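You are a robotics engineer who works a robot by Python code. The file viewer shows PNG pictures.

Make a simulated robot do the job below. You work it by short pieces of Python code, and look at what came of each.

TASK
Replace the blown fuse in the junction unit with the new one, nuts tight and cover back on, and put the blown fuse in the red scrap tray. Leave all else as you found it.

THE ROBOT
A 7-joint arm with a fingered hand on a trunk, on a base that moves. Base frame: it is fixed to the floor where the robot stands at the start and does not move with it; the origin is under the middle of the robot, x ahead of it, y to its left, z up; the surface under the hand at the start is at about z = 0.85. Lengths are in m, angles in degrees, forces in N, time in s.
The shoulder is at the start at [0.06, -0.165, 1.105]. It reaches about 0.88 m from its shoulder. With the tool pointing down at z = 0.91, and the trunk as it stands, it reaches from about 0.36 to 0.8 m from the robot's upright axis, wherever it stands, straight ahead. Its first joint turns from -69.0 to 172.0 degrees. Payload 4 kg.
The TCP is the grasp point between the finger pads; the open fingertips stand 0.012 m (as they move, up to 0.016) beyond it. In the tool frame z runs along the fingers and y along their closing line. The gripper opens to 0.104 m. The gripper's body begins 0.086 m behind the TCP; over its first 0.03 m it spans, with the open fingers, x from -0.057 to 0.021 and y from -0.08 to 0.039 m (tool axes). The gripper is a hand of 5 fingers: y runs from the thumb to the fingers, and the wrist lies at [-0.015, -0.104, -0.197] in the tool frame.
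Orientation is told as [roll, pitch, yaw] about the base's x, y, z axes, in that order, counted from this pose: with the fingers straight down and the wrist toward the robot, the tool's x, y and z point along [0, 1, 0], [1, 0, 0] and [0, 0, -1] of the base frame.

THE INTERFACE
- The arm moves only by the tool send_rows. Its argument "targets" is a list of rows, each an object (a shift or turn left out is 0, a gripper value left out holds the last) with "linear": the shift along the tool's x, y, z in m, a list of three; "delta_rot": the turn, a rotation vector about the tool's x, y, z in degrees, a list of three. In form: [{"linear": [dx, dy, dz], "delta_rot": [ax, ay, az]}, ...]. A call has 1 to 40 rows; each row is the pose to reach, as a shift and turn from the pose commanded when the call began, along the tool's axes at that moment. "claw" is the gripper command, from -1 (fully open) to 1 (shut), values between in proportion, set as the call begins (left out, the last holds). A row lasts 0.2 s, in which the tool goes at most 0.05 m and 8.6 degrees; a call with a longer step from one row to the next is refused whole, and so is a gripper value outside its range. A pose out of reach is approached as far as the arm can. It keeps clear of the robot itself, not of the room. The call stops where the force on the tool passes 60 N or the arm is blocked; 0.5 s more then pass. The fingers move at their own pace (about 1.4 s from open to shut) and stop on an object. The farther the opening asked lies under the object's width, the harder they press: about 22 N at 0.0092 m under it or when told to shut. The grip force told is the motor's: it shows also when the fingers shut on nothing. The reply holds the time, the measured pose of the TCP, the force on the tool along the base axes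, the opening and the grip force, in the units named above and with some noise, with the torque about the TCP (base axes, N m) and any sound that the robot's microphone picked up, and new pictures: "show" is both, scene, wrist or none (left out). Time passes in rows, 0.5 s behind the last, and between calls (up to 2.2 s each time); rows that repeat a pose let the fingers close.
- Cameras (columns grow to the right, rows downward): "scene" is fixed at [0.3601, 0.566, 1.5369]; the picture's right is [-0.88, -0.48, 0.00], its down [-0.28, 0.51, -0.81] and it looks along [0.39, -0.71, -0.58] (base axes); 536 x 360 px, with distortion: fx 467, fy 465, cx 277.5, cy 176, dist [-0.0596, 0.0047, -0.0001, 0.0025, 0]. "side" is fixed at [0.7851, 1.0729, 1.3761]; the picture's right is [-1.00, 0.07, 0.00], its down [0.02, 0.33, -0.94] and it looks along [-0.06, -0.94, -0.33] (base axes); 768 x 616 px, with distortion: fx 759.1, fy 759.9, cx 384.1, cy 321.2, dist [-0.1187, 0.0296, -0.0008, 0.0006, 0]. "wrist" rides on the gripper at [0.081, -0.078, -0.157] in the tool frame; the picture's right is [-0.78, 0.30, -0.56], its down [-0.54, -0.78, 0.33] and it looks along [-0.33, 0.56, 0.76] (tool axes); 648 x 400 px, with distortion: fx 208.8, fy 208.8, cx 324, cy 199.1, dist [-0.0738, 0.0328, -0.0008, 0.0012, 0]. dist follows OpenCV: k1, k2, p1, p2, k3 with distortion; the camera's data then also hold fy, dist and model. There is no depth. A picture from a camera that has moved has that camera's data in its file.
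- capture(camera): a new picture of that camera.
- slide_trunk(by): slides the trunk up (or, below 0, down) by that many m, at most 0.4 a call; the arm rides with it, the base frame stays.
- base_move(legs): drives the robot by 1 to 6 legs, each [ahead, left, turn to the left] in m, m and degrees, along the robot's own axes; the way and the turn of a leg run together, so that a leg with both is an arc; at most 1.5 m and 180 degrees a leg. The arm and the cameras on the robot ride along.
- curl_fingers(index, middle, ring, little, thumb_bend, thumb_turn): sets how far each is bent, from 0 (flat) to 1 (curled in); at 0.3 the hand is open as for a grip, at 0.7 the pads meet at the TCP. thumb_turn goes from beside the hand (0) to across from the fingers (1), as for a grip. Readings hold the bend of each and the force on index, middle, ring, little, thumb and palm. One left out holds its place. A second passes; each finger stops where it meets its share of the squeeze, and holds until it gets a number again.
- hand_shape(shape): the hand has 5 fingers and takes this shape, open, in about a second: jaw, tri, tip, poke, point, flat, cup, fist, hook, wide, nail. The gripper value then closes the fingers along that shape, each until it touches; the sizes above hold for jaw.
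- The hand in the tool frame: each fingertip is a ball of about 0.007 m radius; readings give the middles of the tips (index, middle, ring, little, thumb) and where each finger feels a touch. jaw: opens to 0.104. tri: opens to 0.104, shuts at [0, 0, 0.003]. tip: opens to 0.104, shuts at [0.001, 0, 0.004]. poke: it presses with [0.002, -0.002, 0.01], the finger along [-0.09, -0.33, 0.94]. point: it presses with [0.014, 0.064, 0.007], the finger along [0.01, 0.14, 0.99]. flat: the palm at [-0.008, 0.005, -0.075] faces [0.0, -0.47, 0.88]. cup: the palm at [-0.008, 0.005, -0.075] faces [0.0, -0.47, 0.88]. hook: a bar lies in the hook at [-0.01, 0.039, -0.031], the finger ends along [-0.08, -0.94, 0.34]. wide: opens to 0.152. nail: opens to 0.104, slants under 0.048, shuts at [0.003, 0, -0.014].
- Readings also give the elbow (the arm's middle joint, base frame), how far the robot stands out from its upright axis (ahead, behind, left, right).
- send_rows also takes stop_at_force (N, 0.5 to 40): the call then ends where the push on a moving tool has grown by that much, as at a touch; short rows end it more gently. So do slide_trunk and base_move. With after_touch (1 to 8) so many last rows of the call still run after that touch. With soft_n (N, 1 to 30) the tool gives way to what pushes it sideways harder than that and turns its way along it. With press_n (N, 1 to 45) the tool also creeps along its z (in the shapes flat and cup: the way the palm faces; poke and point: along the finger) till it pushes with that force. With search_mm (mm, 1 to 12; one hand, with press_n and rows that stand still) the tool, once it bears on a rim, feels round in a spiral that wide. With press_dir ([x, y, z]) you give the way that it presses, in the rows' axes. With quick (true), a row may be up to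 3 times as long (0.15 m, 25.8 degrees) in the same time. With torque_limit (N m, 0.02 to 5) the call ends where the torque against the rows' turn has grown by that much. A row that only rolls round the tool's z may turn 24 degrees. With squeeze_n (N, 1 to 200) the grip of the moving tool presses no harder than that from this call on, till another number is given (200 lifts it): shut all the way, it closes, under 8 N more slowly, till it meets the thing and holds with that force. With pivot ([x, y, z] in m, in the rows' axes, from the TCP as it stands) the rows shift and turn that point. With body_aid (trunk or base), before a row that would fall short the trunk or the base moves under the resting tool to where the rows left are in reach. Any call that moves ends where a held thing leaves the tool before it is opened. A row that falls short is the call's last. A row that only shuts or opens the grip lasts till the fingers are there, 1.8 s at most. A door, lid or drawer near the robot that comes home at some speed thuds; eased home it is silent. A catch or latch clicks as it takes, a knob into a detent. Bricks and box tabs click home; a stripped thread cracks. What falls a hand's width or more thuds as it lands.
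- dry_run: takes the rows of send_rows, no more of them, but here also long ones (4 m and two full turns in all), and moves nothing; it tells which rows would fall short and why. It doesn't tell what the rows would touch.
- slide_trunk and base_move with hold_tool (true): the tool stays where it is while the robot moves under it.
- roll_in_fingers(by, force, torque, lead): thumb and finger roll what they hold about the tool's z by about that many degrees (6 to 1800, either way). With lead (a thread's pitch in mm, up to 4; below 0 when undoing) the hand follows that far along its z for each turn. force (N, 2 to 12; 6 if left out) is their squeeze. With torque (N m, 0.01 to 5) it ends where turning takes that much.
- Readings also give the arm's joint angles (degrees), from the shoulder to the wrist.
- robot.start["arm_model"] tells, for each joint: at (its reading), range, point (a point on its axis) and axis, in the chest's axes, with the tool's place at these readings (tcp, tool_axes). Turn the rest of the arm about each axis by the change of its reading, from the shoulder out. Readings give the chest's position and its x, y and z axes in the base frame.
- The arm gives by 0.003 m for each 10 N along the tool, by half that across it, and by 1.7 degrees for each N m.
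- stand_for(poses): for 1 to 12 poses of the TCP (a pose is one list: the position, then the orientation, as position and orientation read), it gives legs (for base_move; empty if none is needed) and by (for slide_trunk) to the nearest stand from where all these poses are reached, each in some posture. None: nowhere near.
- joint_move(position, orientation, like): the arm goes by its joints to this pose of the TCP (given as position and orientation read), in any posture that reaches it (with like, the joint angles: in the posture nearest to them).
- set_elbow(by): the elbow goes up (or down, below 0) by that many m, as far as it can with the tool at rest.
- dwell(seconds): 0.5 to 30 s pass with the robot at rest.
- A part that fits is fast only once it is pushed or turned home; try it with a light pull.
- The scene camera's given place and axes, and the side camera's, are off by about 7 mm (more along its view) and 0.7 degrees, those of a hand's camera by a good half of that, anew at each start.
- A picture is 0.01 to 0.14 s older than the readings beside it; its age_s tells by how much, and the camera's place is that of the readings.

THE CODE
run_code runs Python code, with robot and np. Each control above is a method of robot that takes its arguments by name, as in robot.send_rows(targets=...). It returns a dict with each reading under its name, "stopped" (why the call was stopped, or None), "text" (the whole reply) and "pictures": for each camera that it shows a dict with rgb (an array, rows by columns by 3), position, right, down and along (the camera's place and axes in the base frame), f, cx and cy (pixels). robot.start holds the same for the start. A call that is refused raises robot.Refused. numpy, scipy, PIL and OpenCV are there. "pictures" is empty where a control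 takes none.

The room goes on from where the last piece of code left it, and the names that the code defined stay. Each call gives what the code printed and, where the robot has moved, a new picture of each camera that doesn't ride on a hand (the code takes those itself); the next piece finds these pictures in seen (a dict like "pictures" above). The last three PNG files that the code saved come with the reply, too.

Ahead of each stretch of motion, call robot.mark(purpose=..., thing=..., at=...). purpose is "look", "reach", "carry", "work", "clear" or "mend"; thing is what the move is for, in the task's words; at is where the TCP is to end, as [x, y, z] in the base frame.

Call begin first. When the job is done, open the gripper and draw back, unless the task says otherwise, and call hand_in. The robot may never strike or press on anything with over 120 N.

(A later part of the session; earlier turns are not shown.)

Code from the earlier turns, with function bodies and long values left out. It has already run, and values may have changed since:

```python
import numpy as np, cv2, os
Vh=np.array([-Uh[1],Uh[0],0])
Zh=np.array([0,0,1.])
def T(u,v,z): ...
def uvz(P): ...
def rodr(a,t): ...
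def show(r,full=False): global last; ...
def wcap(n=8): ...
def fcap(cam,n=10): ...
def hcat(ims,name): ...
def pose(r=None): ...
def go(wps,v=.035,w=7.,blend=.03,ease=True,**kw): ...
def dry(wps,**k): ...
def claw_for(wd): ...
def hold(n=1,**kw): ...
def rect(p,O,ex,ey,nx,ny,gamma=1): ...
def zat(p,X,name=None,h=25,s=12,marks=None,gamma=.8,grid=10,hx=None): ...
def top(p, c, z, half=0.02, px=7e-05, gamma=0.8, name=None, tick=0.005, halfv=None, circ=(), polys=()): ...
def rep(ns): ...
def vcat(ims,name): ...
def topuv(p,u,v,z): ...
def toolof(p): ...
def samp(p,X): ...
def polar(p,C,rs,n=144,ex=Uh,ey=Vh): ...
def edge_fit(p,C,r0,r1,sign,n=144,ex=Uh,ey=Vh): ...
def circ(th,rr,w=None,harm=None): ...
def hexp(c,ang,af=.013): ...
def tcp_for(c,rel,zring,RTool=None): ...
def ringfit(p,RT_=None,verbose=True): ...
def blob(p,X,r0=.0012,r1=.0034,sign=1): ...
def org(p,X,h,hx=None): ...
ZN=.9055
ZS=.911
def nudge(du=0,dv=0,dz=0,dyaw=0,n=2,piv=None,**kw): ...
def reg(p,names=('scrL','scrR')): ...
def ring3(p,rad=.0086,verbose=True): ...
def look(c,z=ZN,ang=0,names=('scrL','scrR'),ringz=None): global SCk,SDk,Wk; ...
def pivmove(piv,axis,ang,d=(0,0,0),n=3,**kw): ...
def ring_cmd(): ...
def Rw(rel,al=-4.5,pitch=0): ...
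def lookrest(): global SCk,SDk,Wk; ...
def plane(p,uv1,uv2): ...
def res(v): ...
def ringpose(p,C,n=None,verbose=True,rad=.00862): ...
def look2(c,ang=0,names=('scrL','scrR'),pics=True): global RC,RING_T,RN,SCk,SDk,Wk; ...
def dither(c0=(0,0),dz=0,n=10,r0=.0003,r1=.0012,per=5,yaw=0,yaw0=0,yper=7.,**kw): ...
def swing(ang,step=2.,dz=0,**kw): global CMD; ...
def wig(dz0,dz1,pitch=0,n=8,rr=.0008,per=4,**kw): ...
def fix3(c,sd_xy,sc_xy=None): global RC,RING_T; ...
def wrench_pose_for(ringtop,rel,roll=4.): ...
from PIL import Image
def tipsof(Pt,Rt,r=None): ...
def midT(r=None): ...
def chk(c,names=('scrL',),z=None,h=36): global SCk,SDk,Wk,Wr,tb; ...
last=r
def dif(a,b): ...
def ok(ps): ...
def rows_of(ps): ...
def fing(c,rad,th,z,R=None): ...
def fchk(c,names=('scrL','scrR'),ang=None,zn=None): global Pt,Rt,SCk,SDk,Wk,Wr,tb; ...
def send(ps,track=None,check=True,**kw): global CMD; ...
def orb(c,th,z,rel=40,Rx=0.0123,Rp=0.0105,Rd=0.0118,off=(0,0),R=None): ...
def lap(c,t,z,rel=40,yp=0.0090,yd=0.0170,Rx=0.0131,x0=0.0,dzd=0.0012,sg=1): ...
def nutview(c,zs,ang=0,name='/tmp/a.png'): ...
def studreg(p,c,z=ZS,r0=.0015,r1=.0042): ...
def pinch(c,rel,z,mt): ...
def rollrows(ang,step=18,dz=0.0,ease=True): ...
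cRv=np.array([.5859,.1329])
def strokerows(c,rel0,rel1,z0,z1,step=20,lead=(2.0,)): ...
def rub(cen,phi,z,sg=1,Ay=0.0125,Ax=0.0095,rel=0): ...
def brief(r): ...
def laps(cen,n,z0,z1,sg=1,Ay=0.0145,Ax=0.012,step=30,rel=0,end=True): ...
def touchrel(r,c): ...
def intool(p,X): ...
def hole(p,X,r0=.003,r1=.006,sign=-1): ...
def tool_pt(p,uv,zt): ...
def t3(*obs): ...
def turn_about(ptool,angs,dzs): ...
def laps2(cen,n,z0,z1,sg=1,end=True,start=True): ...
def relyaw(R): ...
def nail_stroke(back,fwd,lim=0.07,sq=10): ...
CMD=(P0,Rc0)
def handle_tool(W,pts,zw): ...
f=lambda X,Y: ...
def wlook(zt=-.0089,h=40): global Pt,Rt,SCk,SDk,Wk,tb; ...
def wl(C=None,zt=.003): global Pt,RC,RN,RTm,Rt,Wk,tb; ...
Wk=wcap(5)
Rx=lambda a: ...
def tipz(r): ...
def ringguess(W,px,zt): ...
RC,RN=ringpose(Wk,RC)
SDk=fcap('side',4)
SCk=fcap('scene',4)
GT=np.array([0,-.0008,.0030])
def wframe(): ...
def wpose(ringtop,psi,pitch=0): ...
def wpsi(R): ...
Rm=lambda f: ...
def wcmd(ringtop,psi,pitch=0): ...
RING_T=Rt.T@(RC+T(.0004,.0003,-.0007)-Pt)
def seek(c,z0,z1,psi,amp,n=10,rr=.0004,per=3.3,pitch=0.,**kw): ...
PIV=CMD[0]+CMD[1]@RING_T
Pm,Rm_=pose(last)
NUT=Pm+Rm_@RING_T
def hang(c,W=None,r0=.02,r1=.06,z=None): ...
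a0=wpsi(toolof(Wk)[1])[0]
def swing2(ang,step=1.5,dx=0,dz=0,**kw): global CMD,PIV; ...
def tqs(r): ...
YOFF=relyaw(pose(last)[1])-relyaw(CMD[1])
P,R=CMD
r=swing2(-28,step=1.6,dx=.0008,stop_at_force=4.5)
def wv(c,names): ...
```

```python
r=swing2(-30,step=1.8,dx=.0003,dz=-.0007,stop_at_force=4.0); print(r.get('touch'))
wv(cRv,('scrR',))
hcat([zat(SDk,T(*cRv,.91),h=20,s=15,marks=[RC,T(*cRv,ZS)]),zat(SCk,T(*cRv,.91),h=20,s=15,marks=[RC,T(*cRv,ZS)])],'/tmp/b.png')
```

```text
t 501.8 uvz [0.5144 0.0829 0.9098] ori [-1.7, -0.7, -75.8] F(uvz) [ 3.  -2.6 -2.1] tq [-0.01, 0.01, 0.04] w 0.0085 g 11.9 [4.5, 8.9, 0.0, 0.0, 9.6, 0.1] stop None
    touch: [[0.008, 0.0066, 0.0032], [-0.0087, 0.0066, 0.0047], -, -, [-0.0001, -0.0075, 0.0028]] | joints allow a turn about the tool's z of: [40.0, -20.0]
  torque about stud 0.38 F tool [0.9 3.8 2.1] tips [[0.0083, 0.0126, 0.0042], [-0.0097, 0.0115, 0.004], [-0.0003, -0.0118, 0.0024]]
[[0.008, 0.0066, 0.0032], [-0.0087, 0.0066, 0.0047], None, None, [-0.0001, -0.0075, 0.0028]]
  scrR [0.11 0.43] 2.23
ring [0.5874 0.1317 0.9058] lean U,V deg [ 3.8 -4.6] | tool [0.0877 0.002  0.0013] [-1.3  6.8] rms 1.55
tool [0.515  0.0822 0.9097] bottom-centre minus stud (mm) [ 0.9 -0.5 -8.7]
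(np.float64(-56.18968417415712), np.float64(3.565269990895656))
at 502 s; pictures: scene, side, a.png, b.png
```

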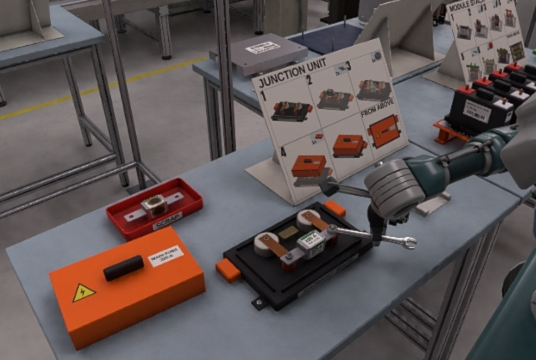

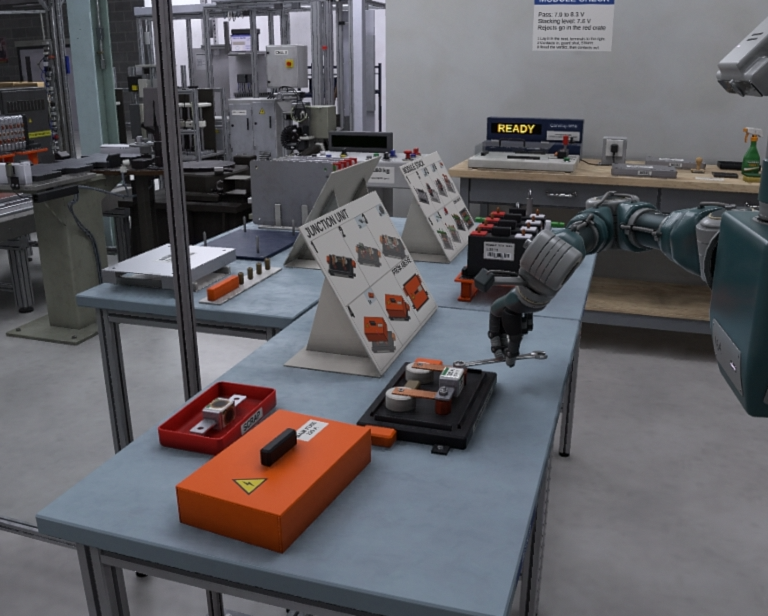

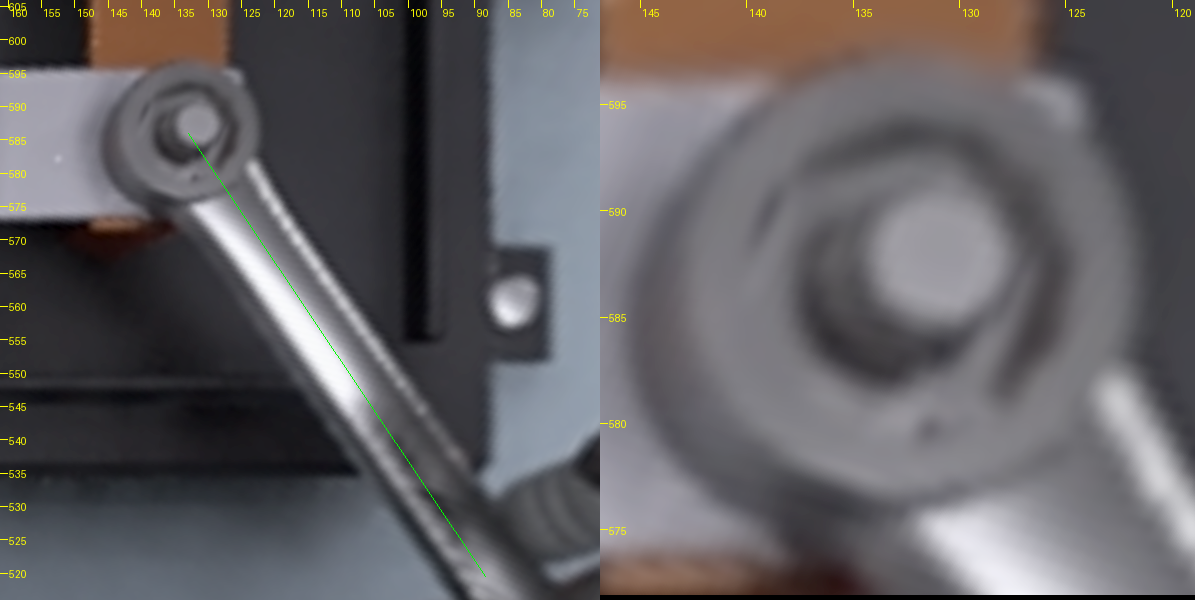

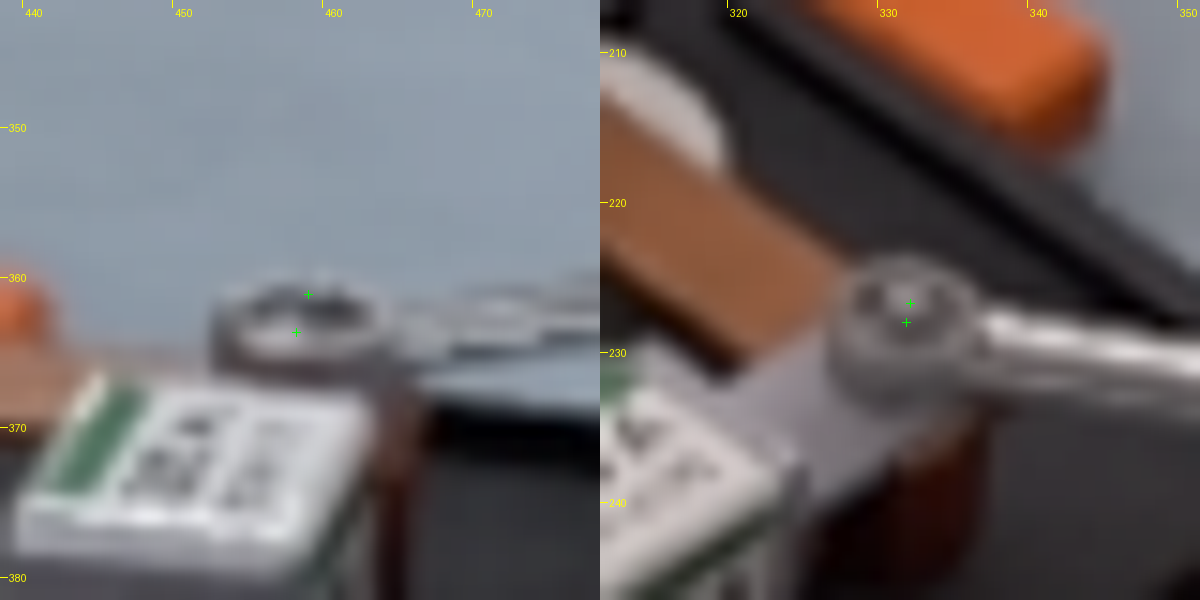

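```python
RING_T=np.array([.0876,.0012,-.0017])
r=swing2(-20,step=1.2,dx=.0002,dz=-.001,stop_at_force=3.5); print(r.get('touch'))
print(relyaw(pose(r)[1]), r['text'].split('\n')[-1])
Wk=reg(wcap(6),('scrR',))
a0=relyaw(pose(r)[1])-1
m=np.array(cRv)+.03*np.array([np.cos(np.radians(270+a0)),np.sin(np.radians(270+a0))])
hcat([top(Wk,m,.907,half=.045,halfv=.045,px=1.5e-4,polys=[[(cRv[0],cRv[1]),(cRv[0]+.08*np.cos(np.radians(270+a0)),cRv[1]+.08*np.sin(np.radians(270+a0)))]]),top(Wk,cRv,ZN,half=.014,px=4.7e-5,gamma=.7)],'/tmp/a.png')
```

```text
t 505.7 uvz [0.5033 0.1111 0.9094] ori [-2.0, -0.8, -96.1] F(uvz) [ 1.8 -4.8 -0.8] tq [-0.04, 0.01, 0.07] w 0.0091 g 12.0 [4.6, 9.6, 0.1, 0.0, 9.2, 0.1] stop None
    touch: [[0.0084, 0.0072, 0.0037], [-0.0081, 0.0069, 0.0034], -, -, [-0.0006, -0.0066, 0.0033]] | joints allow a turn about the tool's z of: [10.0, -30.0]
  torque about stud 0.5 F tool [0.5 5.1 0.9] tips [[0.0083, 0.0126, 0.0042], [-0.0099, 0.0121, 0.0025], [-0.0003, -0.0118, 0.0024]]
[[0.0084, 0.0072, 0.0037], [-0.0081, 0.0069, 0.0034], None, None, [-0.0006, -0.0066, 0.0033]]
-74.60000000000001 chest axes: [[0.9749, -0.2225, -0.0022], [0.2225, 0.9749, 0.004], [0.0013, -0.0044, 1.0]]
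  scrR [-0.38  1.56] 2.28
at 506 s; pictures: scene, side, a.png
```

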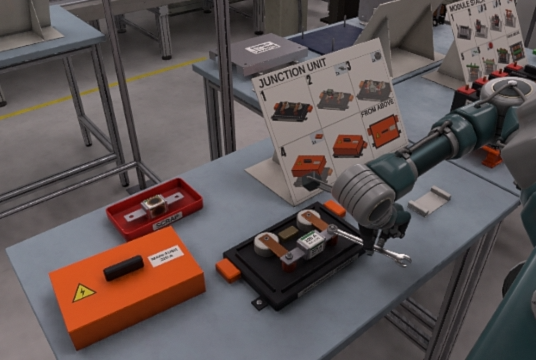

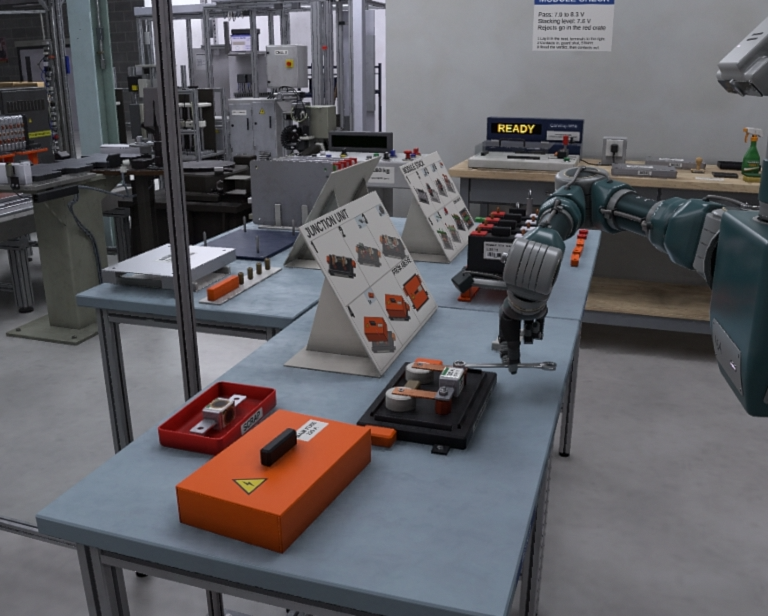

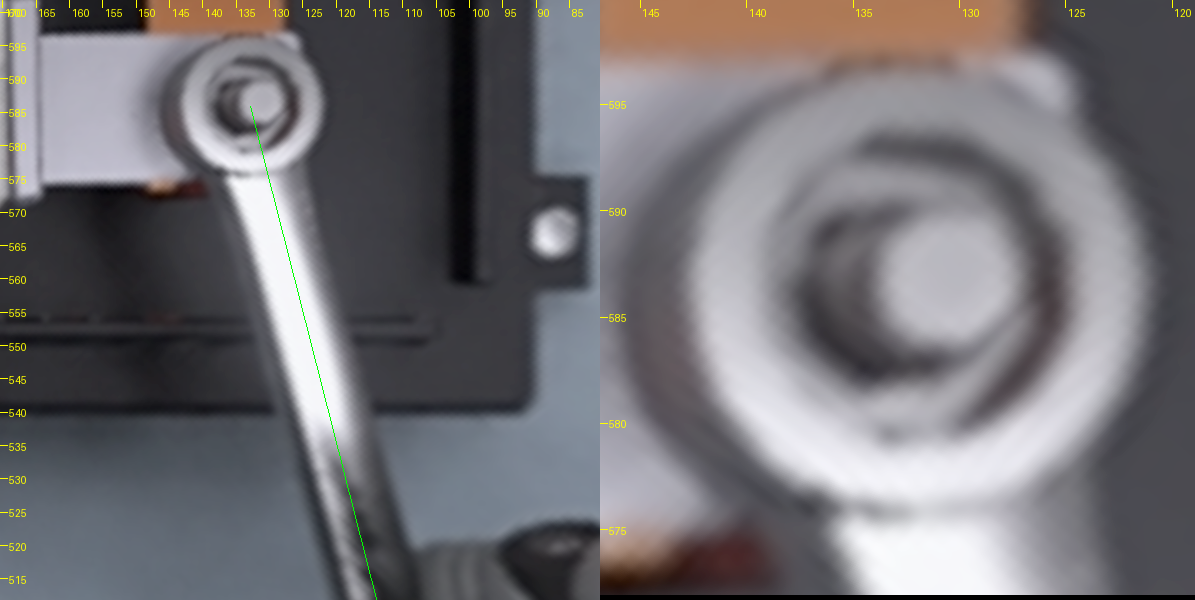

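```python
SCk=fcap('scene',16); SDk=fcap('side',16); Wk=wcap(8)
a=rect(SCk,T(.532,.27,.873),-Vh*2e-4,-Zh*2e-4,800,130,.7)
Image.fromarray(a).save('/tmp/a.png')
Image.fromarray(Wk['rgb']).resize((1296,800),Image.LANCZOS).save('/tmp/c.png')
Image.fromarray(SCk['rgb'][50:215,245:420]).resize((1050,990),Image.LANCZOS).save('/tmp/b.png')
P,R=CMD
for a in (-10,-15,-20,-25,-30,-35):
    Q=[rodr(Zh,np.radians(x)) for x in np.linspace(0,a,12)[1:]]; print(a,ok([(PIV+q@(P-PIV),q@R) for q in Q]))
print(last['joint angles'])
```

```text
-10 True
-15 True
would fall short: row 10, 11 (row 10: joint 3, 7 at its end (1 is at the shoulder); short by 0.003 m and 2.0 degrees; another posture of the arm reaches the last pose; with body_aid the robot looks for a place from which the rows are in reach)
fingertips at the last pose, as now bent (base frame): [[0.519, -0.066, 0.905], [0.504, -0.058, 0.906], [0.499, -0.037, 0.975], [0.489, -0.03, 0.981], [0.52
-20 False
would fall short: row 7, 8, 9, 10, 11 (row 7: joint 6, 7 at its end (1 is at the shoulder); short by 0.004 m and 2.0 degrees; another posture of the arm reaches the last pose; with body_aid the robot looks for a place from which the rows are in reach)
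fingertips at the last pose, as now bent (base frame): [[0.521, -0.059, 0.905], [0.507, -0.05, 0.907], [0.504, -0.029, 0.975], [0.495, -0.021, 0.981
-25 False
would fall short: row 6, 7, 8, 9, 10, 11 (row 6: joint 6, 7 at its end (1 is at the shoulder); short by 0.005 m and 3.0 degrees; another posture of the arm reaches the last pose; with body_aid the robot looks for a place from which the rows are in reach)
fingertips at the last pose, as now bent (base frame): [[0.524, -0.053, 0.905], [0.511, -0.043, 0.906], [0.509, -0.021, 0.975], [0.501, -0.013, 0
-30 False
would fall short: row 5, 6, 7, 8, 9, 10, 11 (row 5: joint 6, 7 at its end (1 is at the shoulder); short by 0.004 m and 2.0 degrees; another posture of the arm reaches the last pose; with body_aid the robot looks for a place from which the rows are in reach)
fingertips at the last pose, as now bent (base frame): [[0.528, -0.047, 0.905], [0.515, -0.036, 0.906], [0.516, -0.014, 0.975], [0.508, -0.005
-35 False
[97.8, 57.8, -105.9, 134.7, 74.5, -116.7, 157.3]
at 506 s; pictures: scene, side, a.png, c.png, b.png
```

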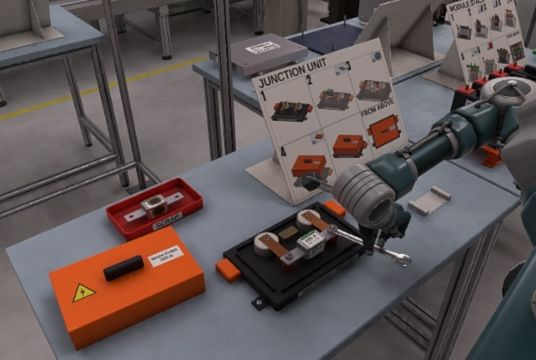

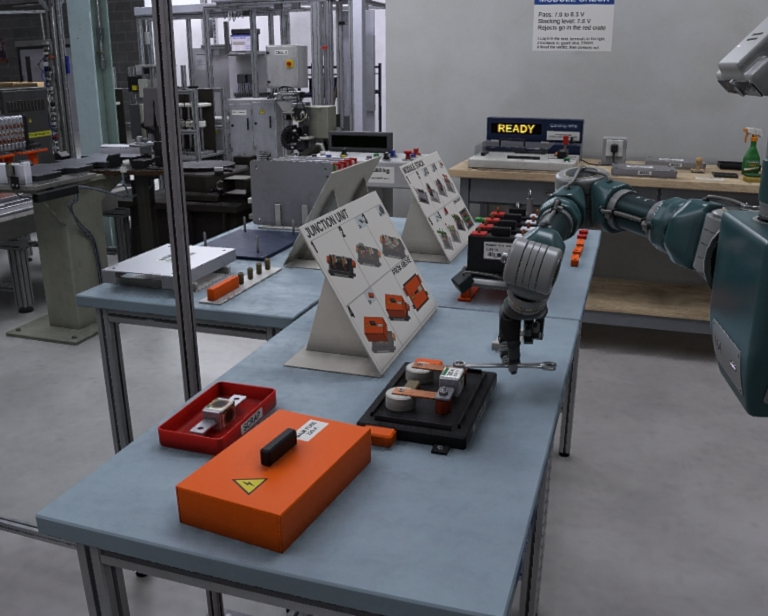

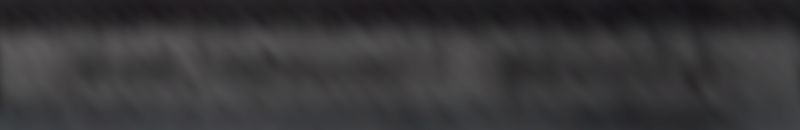

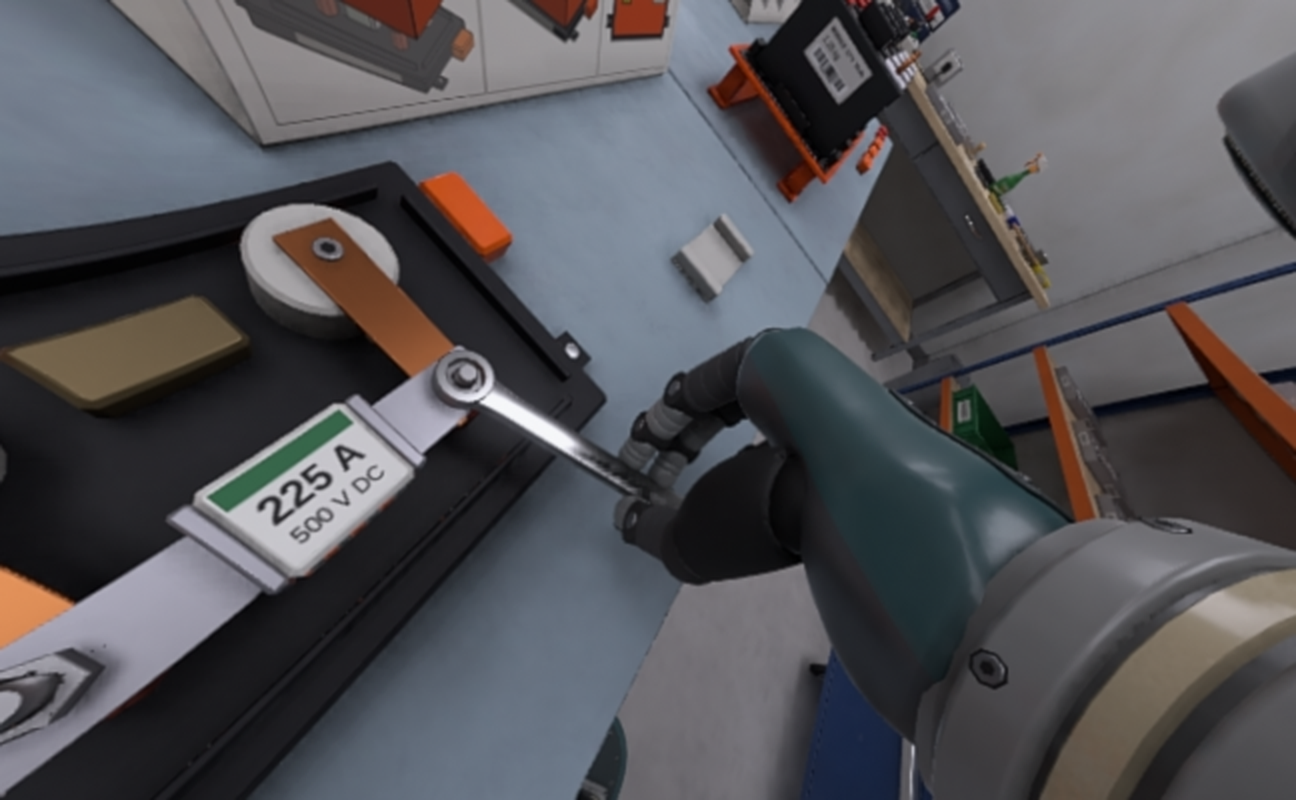

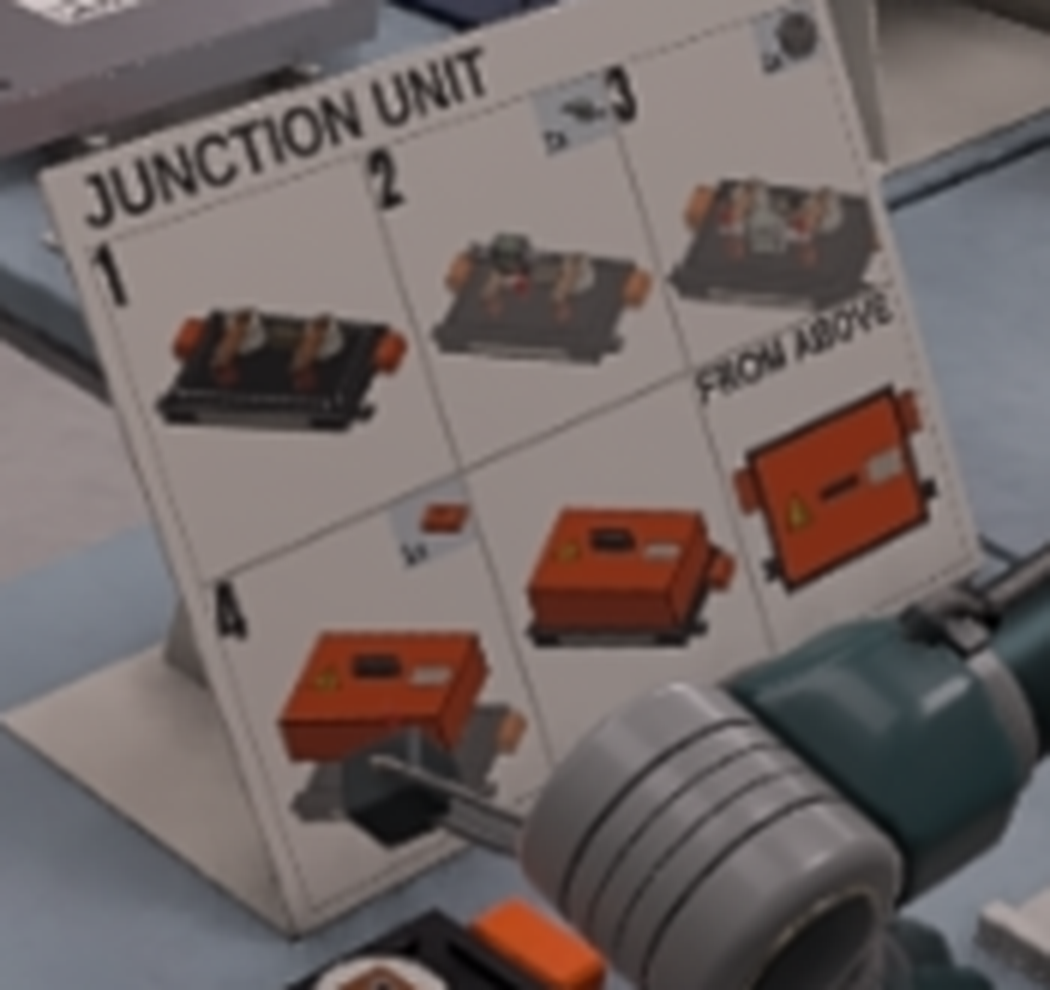

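```python
P,R=CMD; ps=[]; n=13
for k in range(1,n+1):
    f=k/n; ps.append((PIV+rodr(Zh,np.radians(-19*f))@(P-PIV),rodr(Zh,np.radians(-13*f))@R))
print(ok(ps))
r=send(ps+[ps[-1]]*2,stop_at_force=3.2); tqs(r); print(r.get('touch'))
Wk=reg(wcap(6),('scrR',))
a0=-93.5
m=np.array(cRv)+.03*np.array([np.cos(np.radians(270+a0)),np.sin(np.radians(270+a0))])
hcat([top(Wk,m,.907,half=.045,halfv=.045,px=1.5e-4,polys=[[(cRv[0],cRv[1]),(cRv[0]+.08*np.cos(np.radians(270+a0)),cRv[1]+.08*np.sin(np.radians(270+a0)))]]),top(Wk,cRv,ZN,half=.014,px=4.7e-5,gamma=.7)],'/tmp/a.png')
```

```text
True
t 509.0 uvz [0.4983 0.1344 0.9099] ori [-2.2, -0.8, -108.6] F(uvz) [ 1.  -3.3  0. ] tq [-0.02, 0.0, 0.03] w 0.0111 g 12.0 [4.8, 8.0, 0.1, 0.0, 9.6, 0.0] stop stopped in row 14: the force on the tool changed by as much as was asked; the commanded pose now lies on the row's line, as far along as the tool got
    touch: [[0.009, 0.0067, 0.0029], [-0.0088, 0.0059, 0.0021], -, -, [-0.0003, -0.0072, 0.0033]] | joints allow a turn about the tool's z of: [0.0, -40.0] | stopped in row 14: the force on the tool changed by as much as was asked; the commanded pose now lies on the row's line, as far along as the tool got
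  torque about stud 0.32 F tool [0.8 3.3 0. ] tips [[0.0085, 0.012, 0.0024], [-0.0092, 0.0108, 0.0029], [0.0004, -0.0118, 0.0034]]
[[0.009, 0.0067, 0.0029], [-0.0088, 0.0059, 0.0021], None, None, [-0.0003, -0.0072, 0.0033]]
  scrR [1.64 0.85] 2.27
at 509 s; pictures: scene, side, a.png
```

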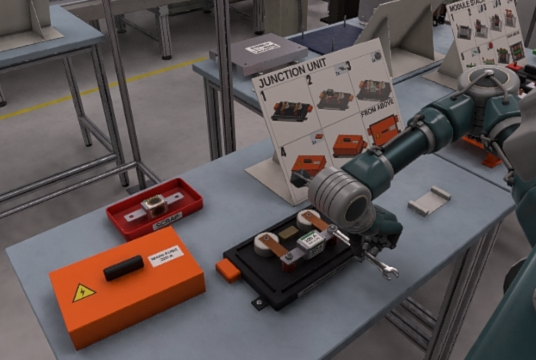

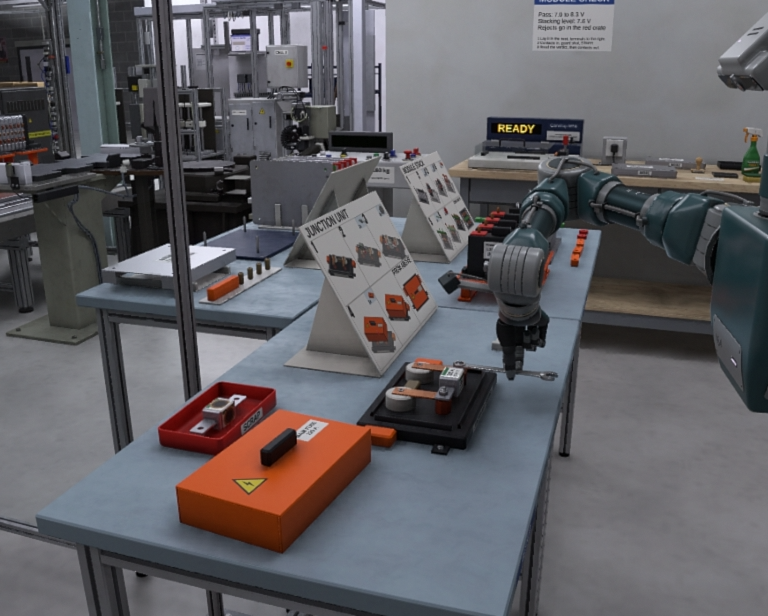

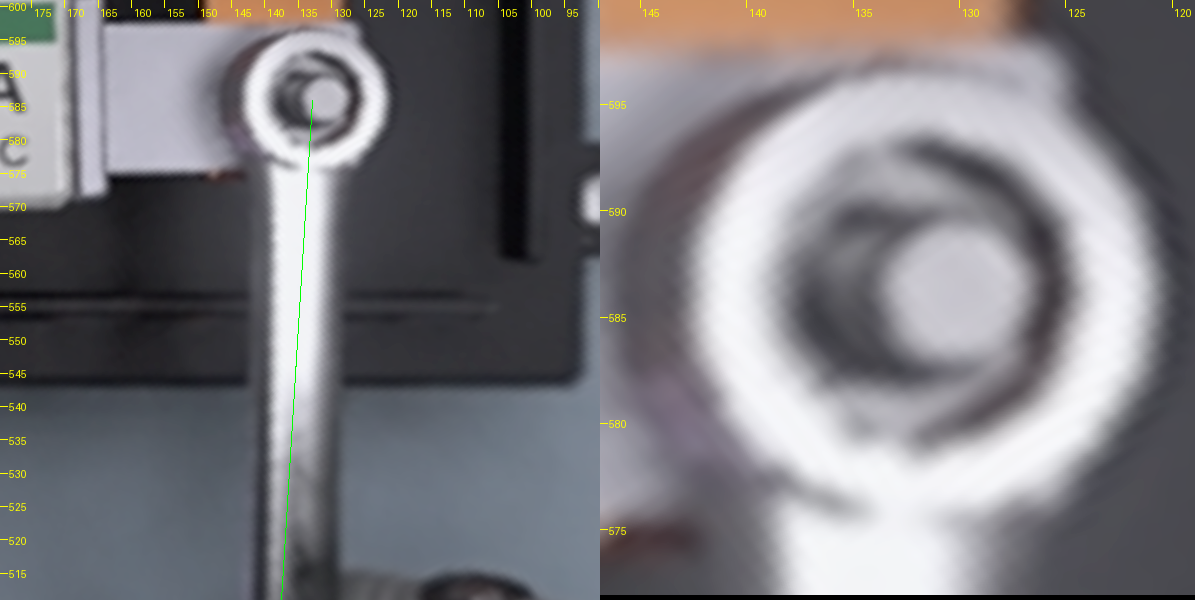

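```python
CMD=pose(last); P,R=CMD; PIV=NUT.copy(); PIV[:2]=T(.5858,.1333,0)[:2]
robot.mark(purpose='clear',thing='right nut',at=[float(x) for x in P+[0,0,.02]])
xh=np.r_[R[:2,0],0]
ps=[(PIV+rodr(Zh,np.radians(4.2*f))@(P+xh*.0003-PIV),rodr(Zh,np.radians(1.5*f))@R) for f in (.4,.8,1,1,1,1)]
r=send(ps); tqs(r); print(r.get('touch'))
RING_T=np.array([.0876,.0015,-.0015]); look2(cRv,3,names=('scrR',)); print(wpsi(toolof(Wk)[1]))
```

```text
t 510.4 uvz [0.4992 0.1303 0.9091] ori [-2.3, -0.6, -106.7] F(uvz) [-0.2  0.7 -0.7] tq [0.03, 0.0, -0.01] w 0.0111 g 11.9 [3.4, 7.6, 0.0, 0.0, 11.4, 0.1] stop None
    mean force: [0.43, 0.4, -0.44] | touch: [[0.0085, 0.0061, 0.003], [-0.0092, 0.0058, 0.0027], -, -, [0.0007, -0.008, 0.0038]] | joints allow a turn about the tool's z of: [0.0, -40.0]
  torque about stud -0.05 F tool [ 0.3 -0.5  0.4] tips [[0.0091, 0.0113, 0.0031], [-0.0089, 0.0106, 0.0031], [-0.0001, -0.0129, 0.0027]]
[[0.0085, 0.0061, 0.003], [-0.0092, 0.0058, 0.0027], None, None, [0.0007, -0.008, 0.0038]]
  scrR [1.33 1.11] 2.22
ring [0.5858 0.1344 0.9101] lean U,V deg [1.7 3.6] | tool [ 0.0872  0.0025 -0.0037] [-0.3 -2.8] rms 0.92
tool [0.4985 0.1297 0.9098] bottom-centre minus stud (mm) [-0.4  1.  -4.4]
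(np.float64(-87.40440812737634), np.float64(0.778417775950933))
at 510 s; pictures: scene, side, a.png, b.png
```

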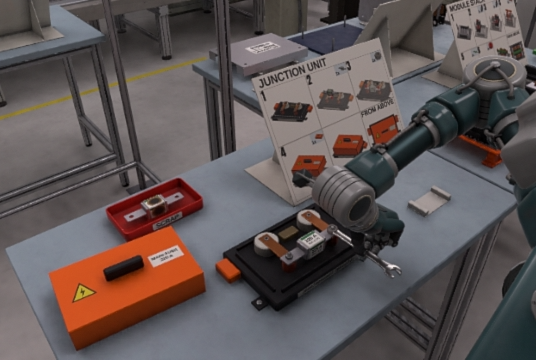

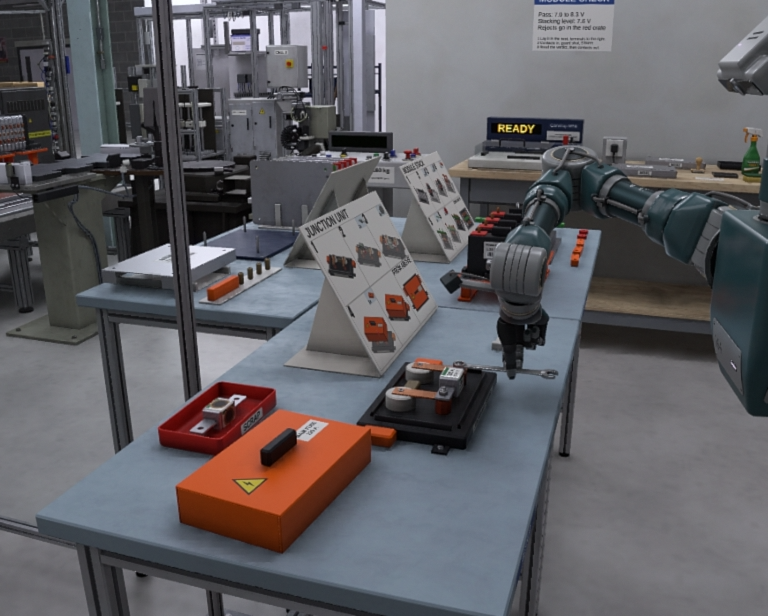

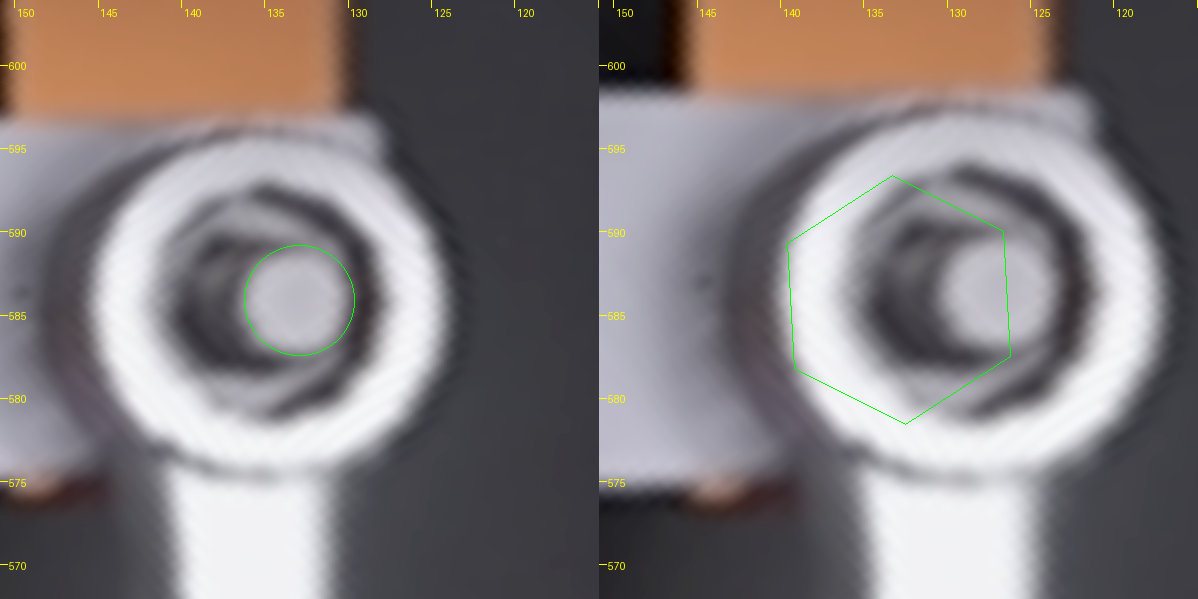

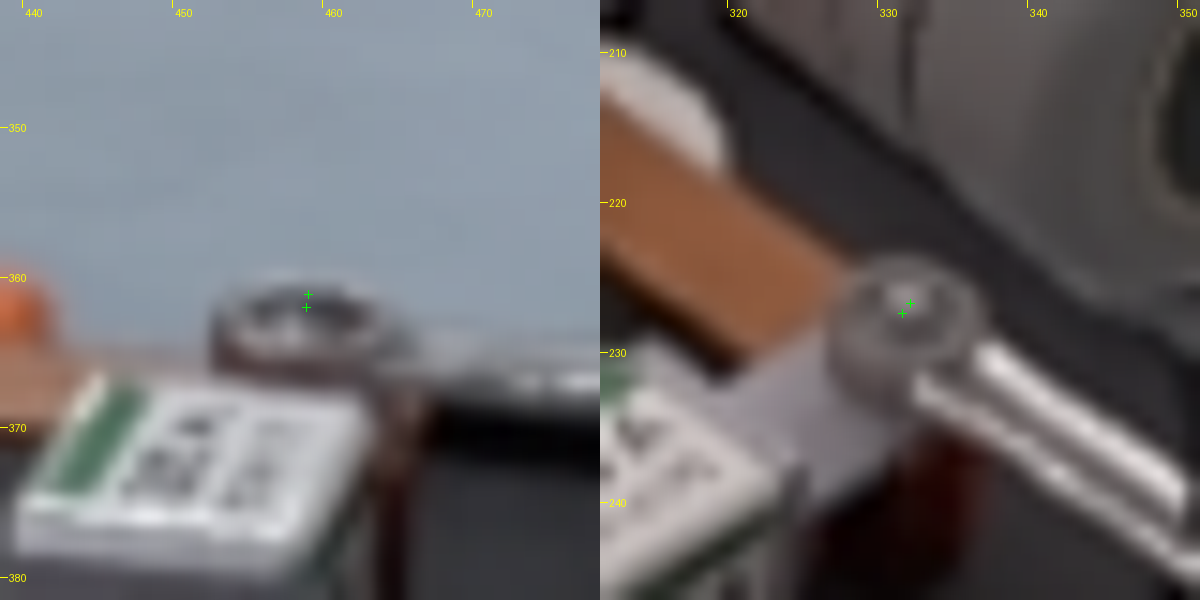

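```python
r=wig(0.0003,.007,pitch=-2.5,n=10,rr=.0009,per=4); tqs(r); print(r.get('touch'))
RING_T=np.array([.0876,.0015,-.0015]); look2(cRv,3,names=('scrR',)); print(wpsi(toolof(Wk)[1]))
```

```text
t 512.9 uvz [0.4994 0.1293 0.9174] ori [0.3, -0.7, -106.8] F(uvz) [-0.8 -0.2 -2.6] tq [0.0, 0.0, 0.01] w 0.0103 g 11.7 [3.1, 8.1, 0.1, 0.0, 10.4, 0.0] stop None
    touch: [[0.0091, 0.006, 0.0027], [-0.0082, 0.0053, 0.0021], -, -, [-0.0011, -0.008, 0.0032]] | joints allow a turn about the tool's z of: [0.0, -30.0]
  torque about stud 0.02 F tool [-0.8  0.1  2.6] tips [[0.0091, 0.0113, 0.0031], [-0.0083, 0.0102, 0.0027], [-0.0001, -0.0129, 0.0027]]
[[0.0091, 0.006, 0.0027], [-0.0082, 0.0053, 0.0021], None, None, [-0.0011, -0.008, 0.0032]]
  scrR [0.28 1.43] 2.3
ring [0.5863 0.1349 0.9118] lean U,V deg [7.5 1.2] | tool [0.0875 0.0006 0.0048] [8.  0.3] rms 1.02
tool [0.499  0.128  0.9159] bottom-centre minus stud (mm) [-0.8  1.8 -2.7]
(np.float64(-86.06173891284914), np.float64(3.6917266723664093))
at 513 s; pictures: scene, side, a.png, b.png
```

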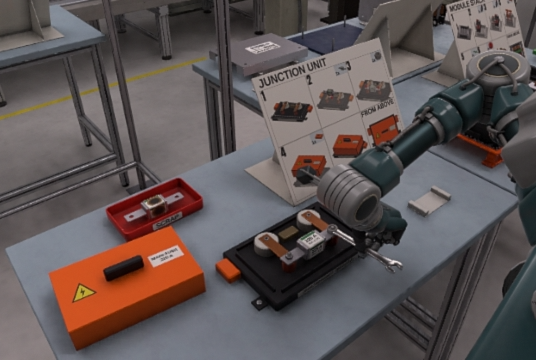

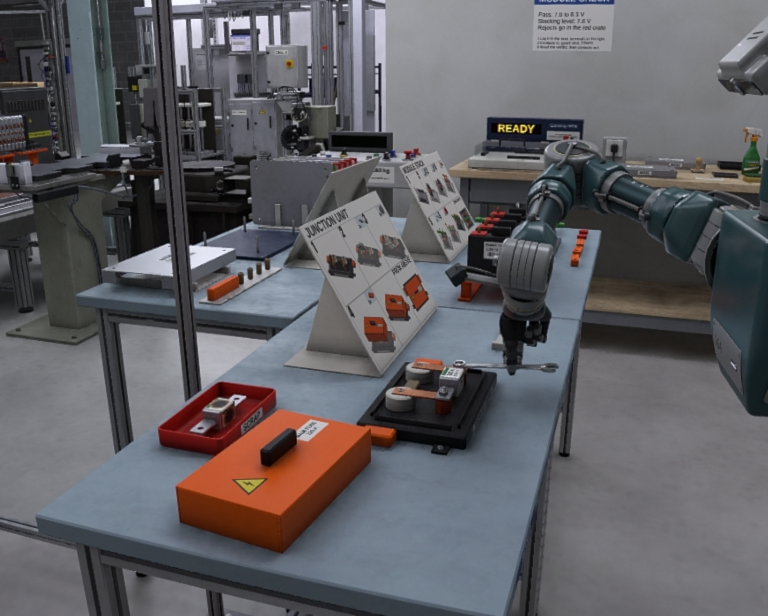

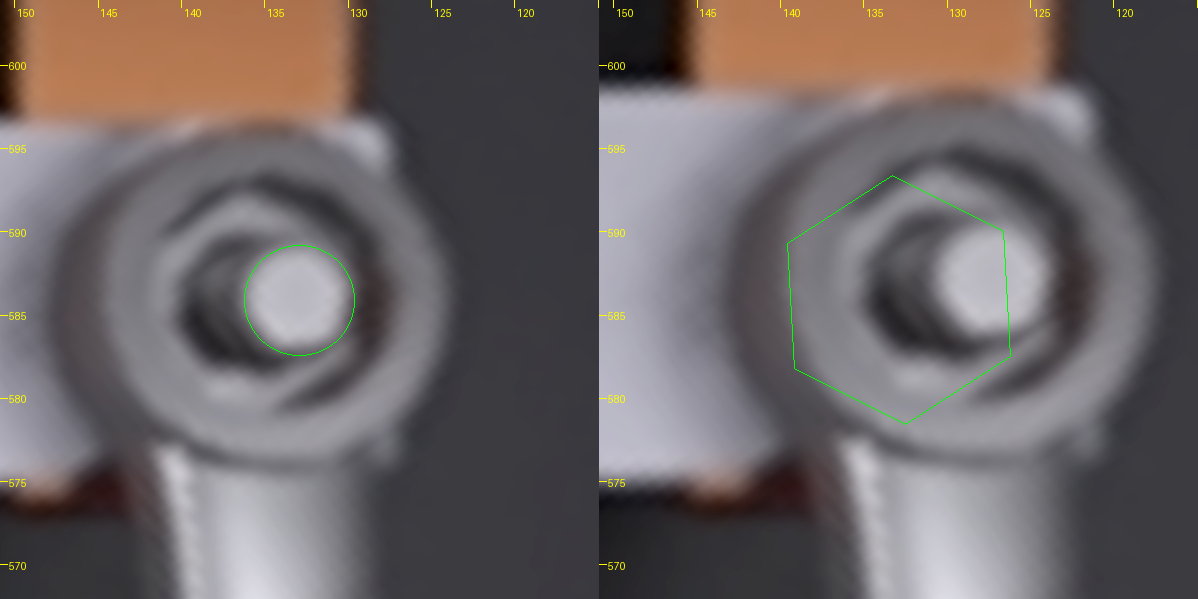

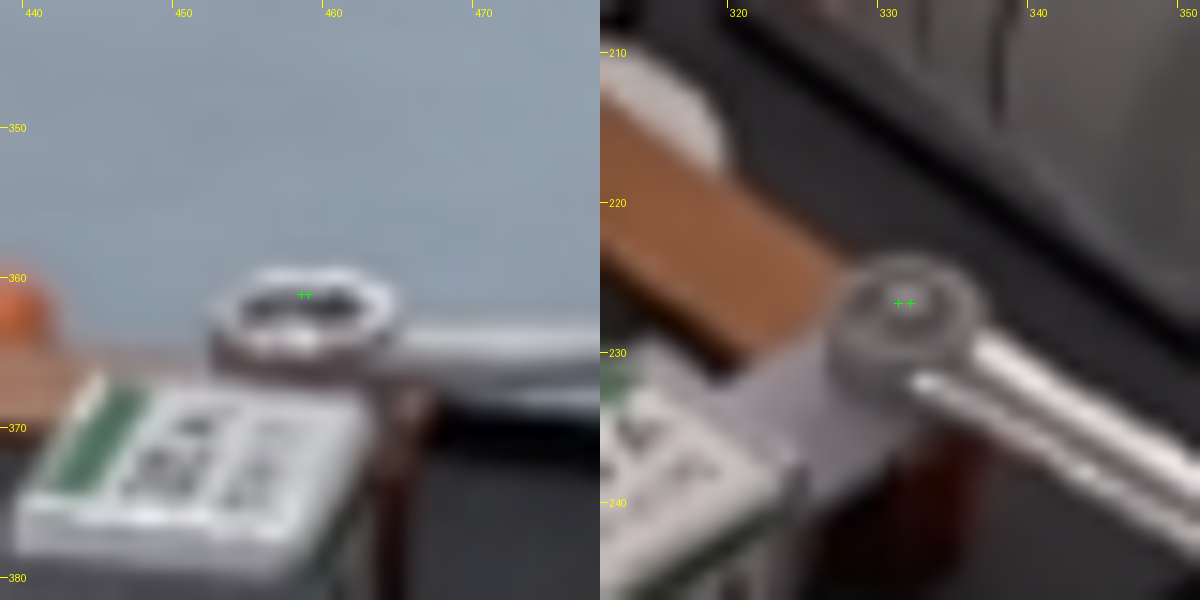

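```python
def walk(dzs,pitches,xs,ys=None,**kw):
    P,R=CMD; xh=np.r_[R[:2,0],0]; xh/=np.linalg.norm(xh); yh=np.cross(Zh,xh); ys=ys or [0]*len(xs)
    return send([(P+Zh*dz*1e-3+xh*x*1e-3+yh*y*1e-3,rodr(yh,np.radians(p))@R) for dz,p,x,y in zip(dzs,pitches,xs,ys)],**kw)
r=walk([-2,-4,-5.5,-6,-5.5,-5,-4.5,-4],[-1,-2,-3,-3.2,-3,-2.8,-2.5,-2.3],[-.3,-1,.4,-1.2,.5,-1.2,.4,-.4],[0,0,-.5,-1,-.5,0,-.5,-.5]); tqs(r); print(r.get('touch'))
RING_T=np.array([.0876,.001,.003]); look2(cRv,3,names=('scrR',)); print(wpsi(toolof(Wk)[1]))
```

```text
would fall short: row 4, 6 (row 4: joint 6, 7 at its end (1 is at the shoulder); short by 0.003 m and 1.0 degrees; another posture of the arm reaches the last pose; with body_aid the robot looks for a place from which the rows are in reach)
fingertips at the last pose, as now bent (base frame): [[0.517, -0.076, 0.91], [0.501, -0.07, 0.909], [0.486, -0.05, 0.976], [0.475, -0.044, 0.981], [0.515, -0
Traceback (most recent call last):
  File "code210", line 4, in <module>
    r=walk([-2,-4,-5.5,-6,-5.5,-5,-4.5,-4],[-1,-2,-3,-3.2,-3,-2.8,-2.5,-2.3],[-.3,-1,.4,-1.2,.5,-1.2,.4,-.4],[0,0,-.5,-1,-.5,0,-.5,-.5]); tqs(r); print(r.get('touch'))
  File "code210", line 3, in walk
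    return send([(P+Zh*dz*1e-3+xh*x*1e-3+yh*y*1e-3,rodr(yh,np.radians(p))@R) for dz,p,x,y in zip(dzs,pitches,xs,ys)],**kw)
  File "code96", line 5, in send
    if check and not ok(ps): raise RuntimeError('dry run not clean')
                             ^^^^^^^^^^^^^^^^^^^^^^^^^^^^^^^^^^^^^^^
RuntimeError: dry run not clean
at 513 s; pictures: scene, side
```

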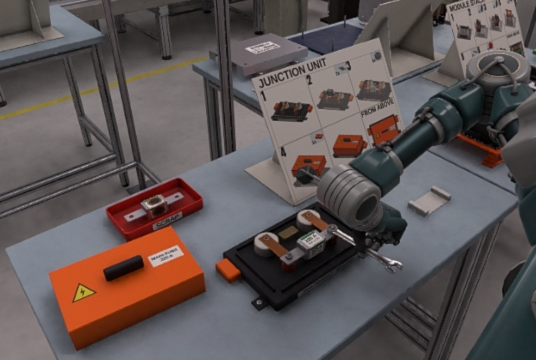

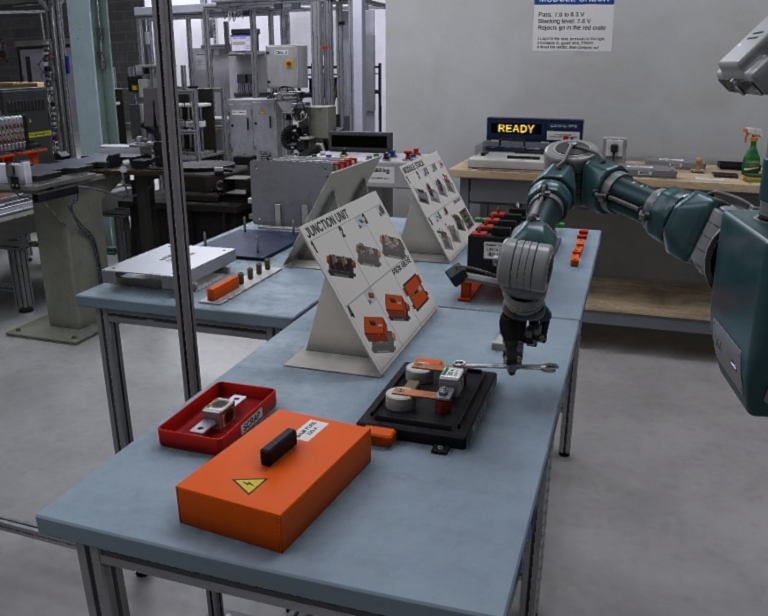

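```python
def walkps(dzs,pitches,xs,ys=None,yaws=None):
    P,R=CMD; xh=np.r_[R[:2,0],0]; xh/=np.linalg.norm(xh); yh=np.cross(Zh,xh); ys=ys or [0]*len(xs); yaws=yaws or [0]*len(xs)
    return [(P+Zh*dz*1e-3+xh*x*1e-3+yh*y*1e-3,rodr(Zh,np.radians(w))@rodr(yh,np.radians(p))@R) for dz,p,x,y,w in zip(dzs,pitches,xs,ys,yaws)]
print(last['joint angles'])
ps=walkps([-2,-4,-5.5,-6,-5.5,-5,-4.5,-4],[-.8,-1.5,-2.2,-2.4,-2.4,-2.3,-2.2,-2.1],[-.3,-1,.4,-1.2,.5,-1.2,.4,-.4],[0,0,.5,1,.5,0,.5,.5],[.5,1,1.5,1.5,1.5,1.5,1.5,1.5])
if ok(ps):
    r=send(ps); tqs(r); print(r.get('touch'))
    RING_T=np.array([.0876,.002,.003]); look2(cRv,3,names=('scrR',)); print(wpsi(toolof(Wk)[1]))
```

```text
[109.0, 50.4, -117.3, 132.2, 85.6, -110.4, 172.7]
t 514.7 uvz [0.4986 0.1299 0.9122] ori [2.6, -0.5, -105.5] F(uvz) [-1.2 -1.1 -1.6] tq [0.05, 0.03, -0.06] w 0.0083 g 12.0 [3.7, 7.5, 0.0, 0.0, 11.0, 0.0] stop None
    touch: [[0.0091, 0.0062, 0.0042], [-0.0073, 0.0049, 0.003], -, -, [0.0002, -0.0081, 0.0022]] | joints allow a turn about the tool's z of: [0.0, -30.0]
  torque about stud 0.03 F tool [-1.4  1.   1.5] tips [[0.007, 0.0105, 0.0038], [-0.0078, 0.0102, 0.002], [-0.0001, -0.0129, 0.0027]]
[[0.0091, 0.0062, 0.0042], [-0.0073, 0.0049, 0.003], None, None, [0.0002, -0.0081, 0.0022]]
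  scrR [0.9  0.73] 2.25
ring [0.5855 0.135  0.9121] lean U,V deg [3.9 2.5] | tool [0.0873 0.0039 0.0053] [ 6.8 -1.5] rms 0.93
tool [0.4981 0.1297 0.9133] bottom-centre minus stud (mm) [-1.   1.7 -2.4]
(np.float64(-87.06478303843498), np.float64(1.7719300682709378))
at 515 s; pictures: scene, side, a.png, b.png
```

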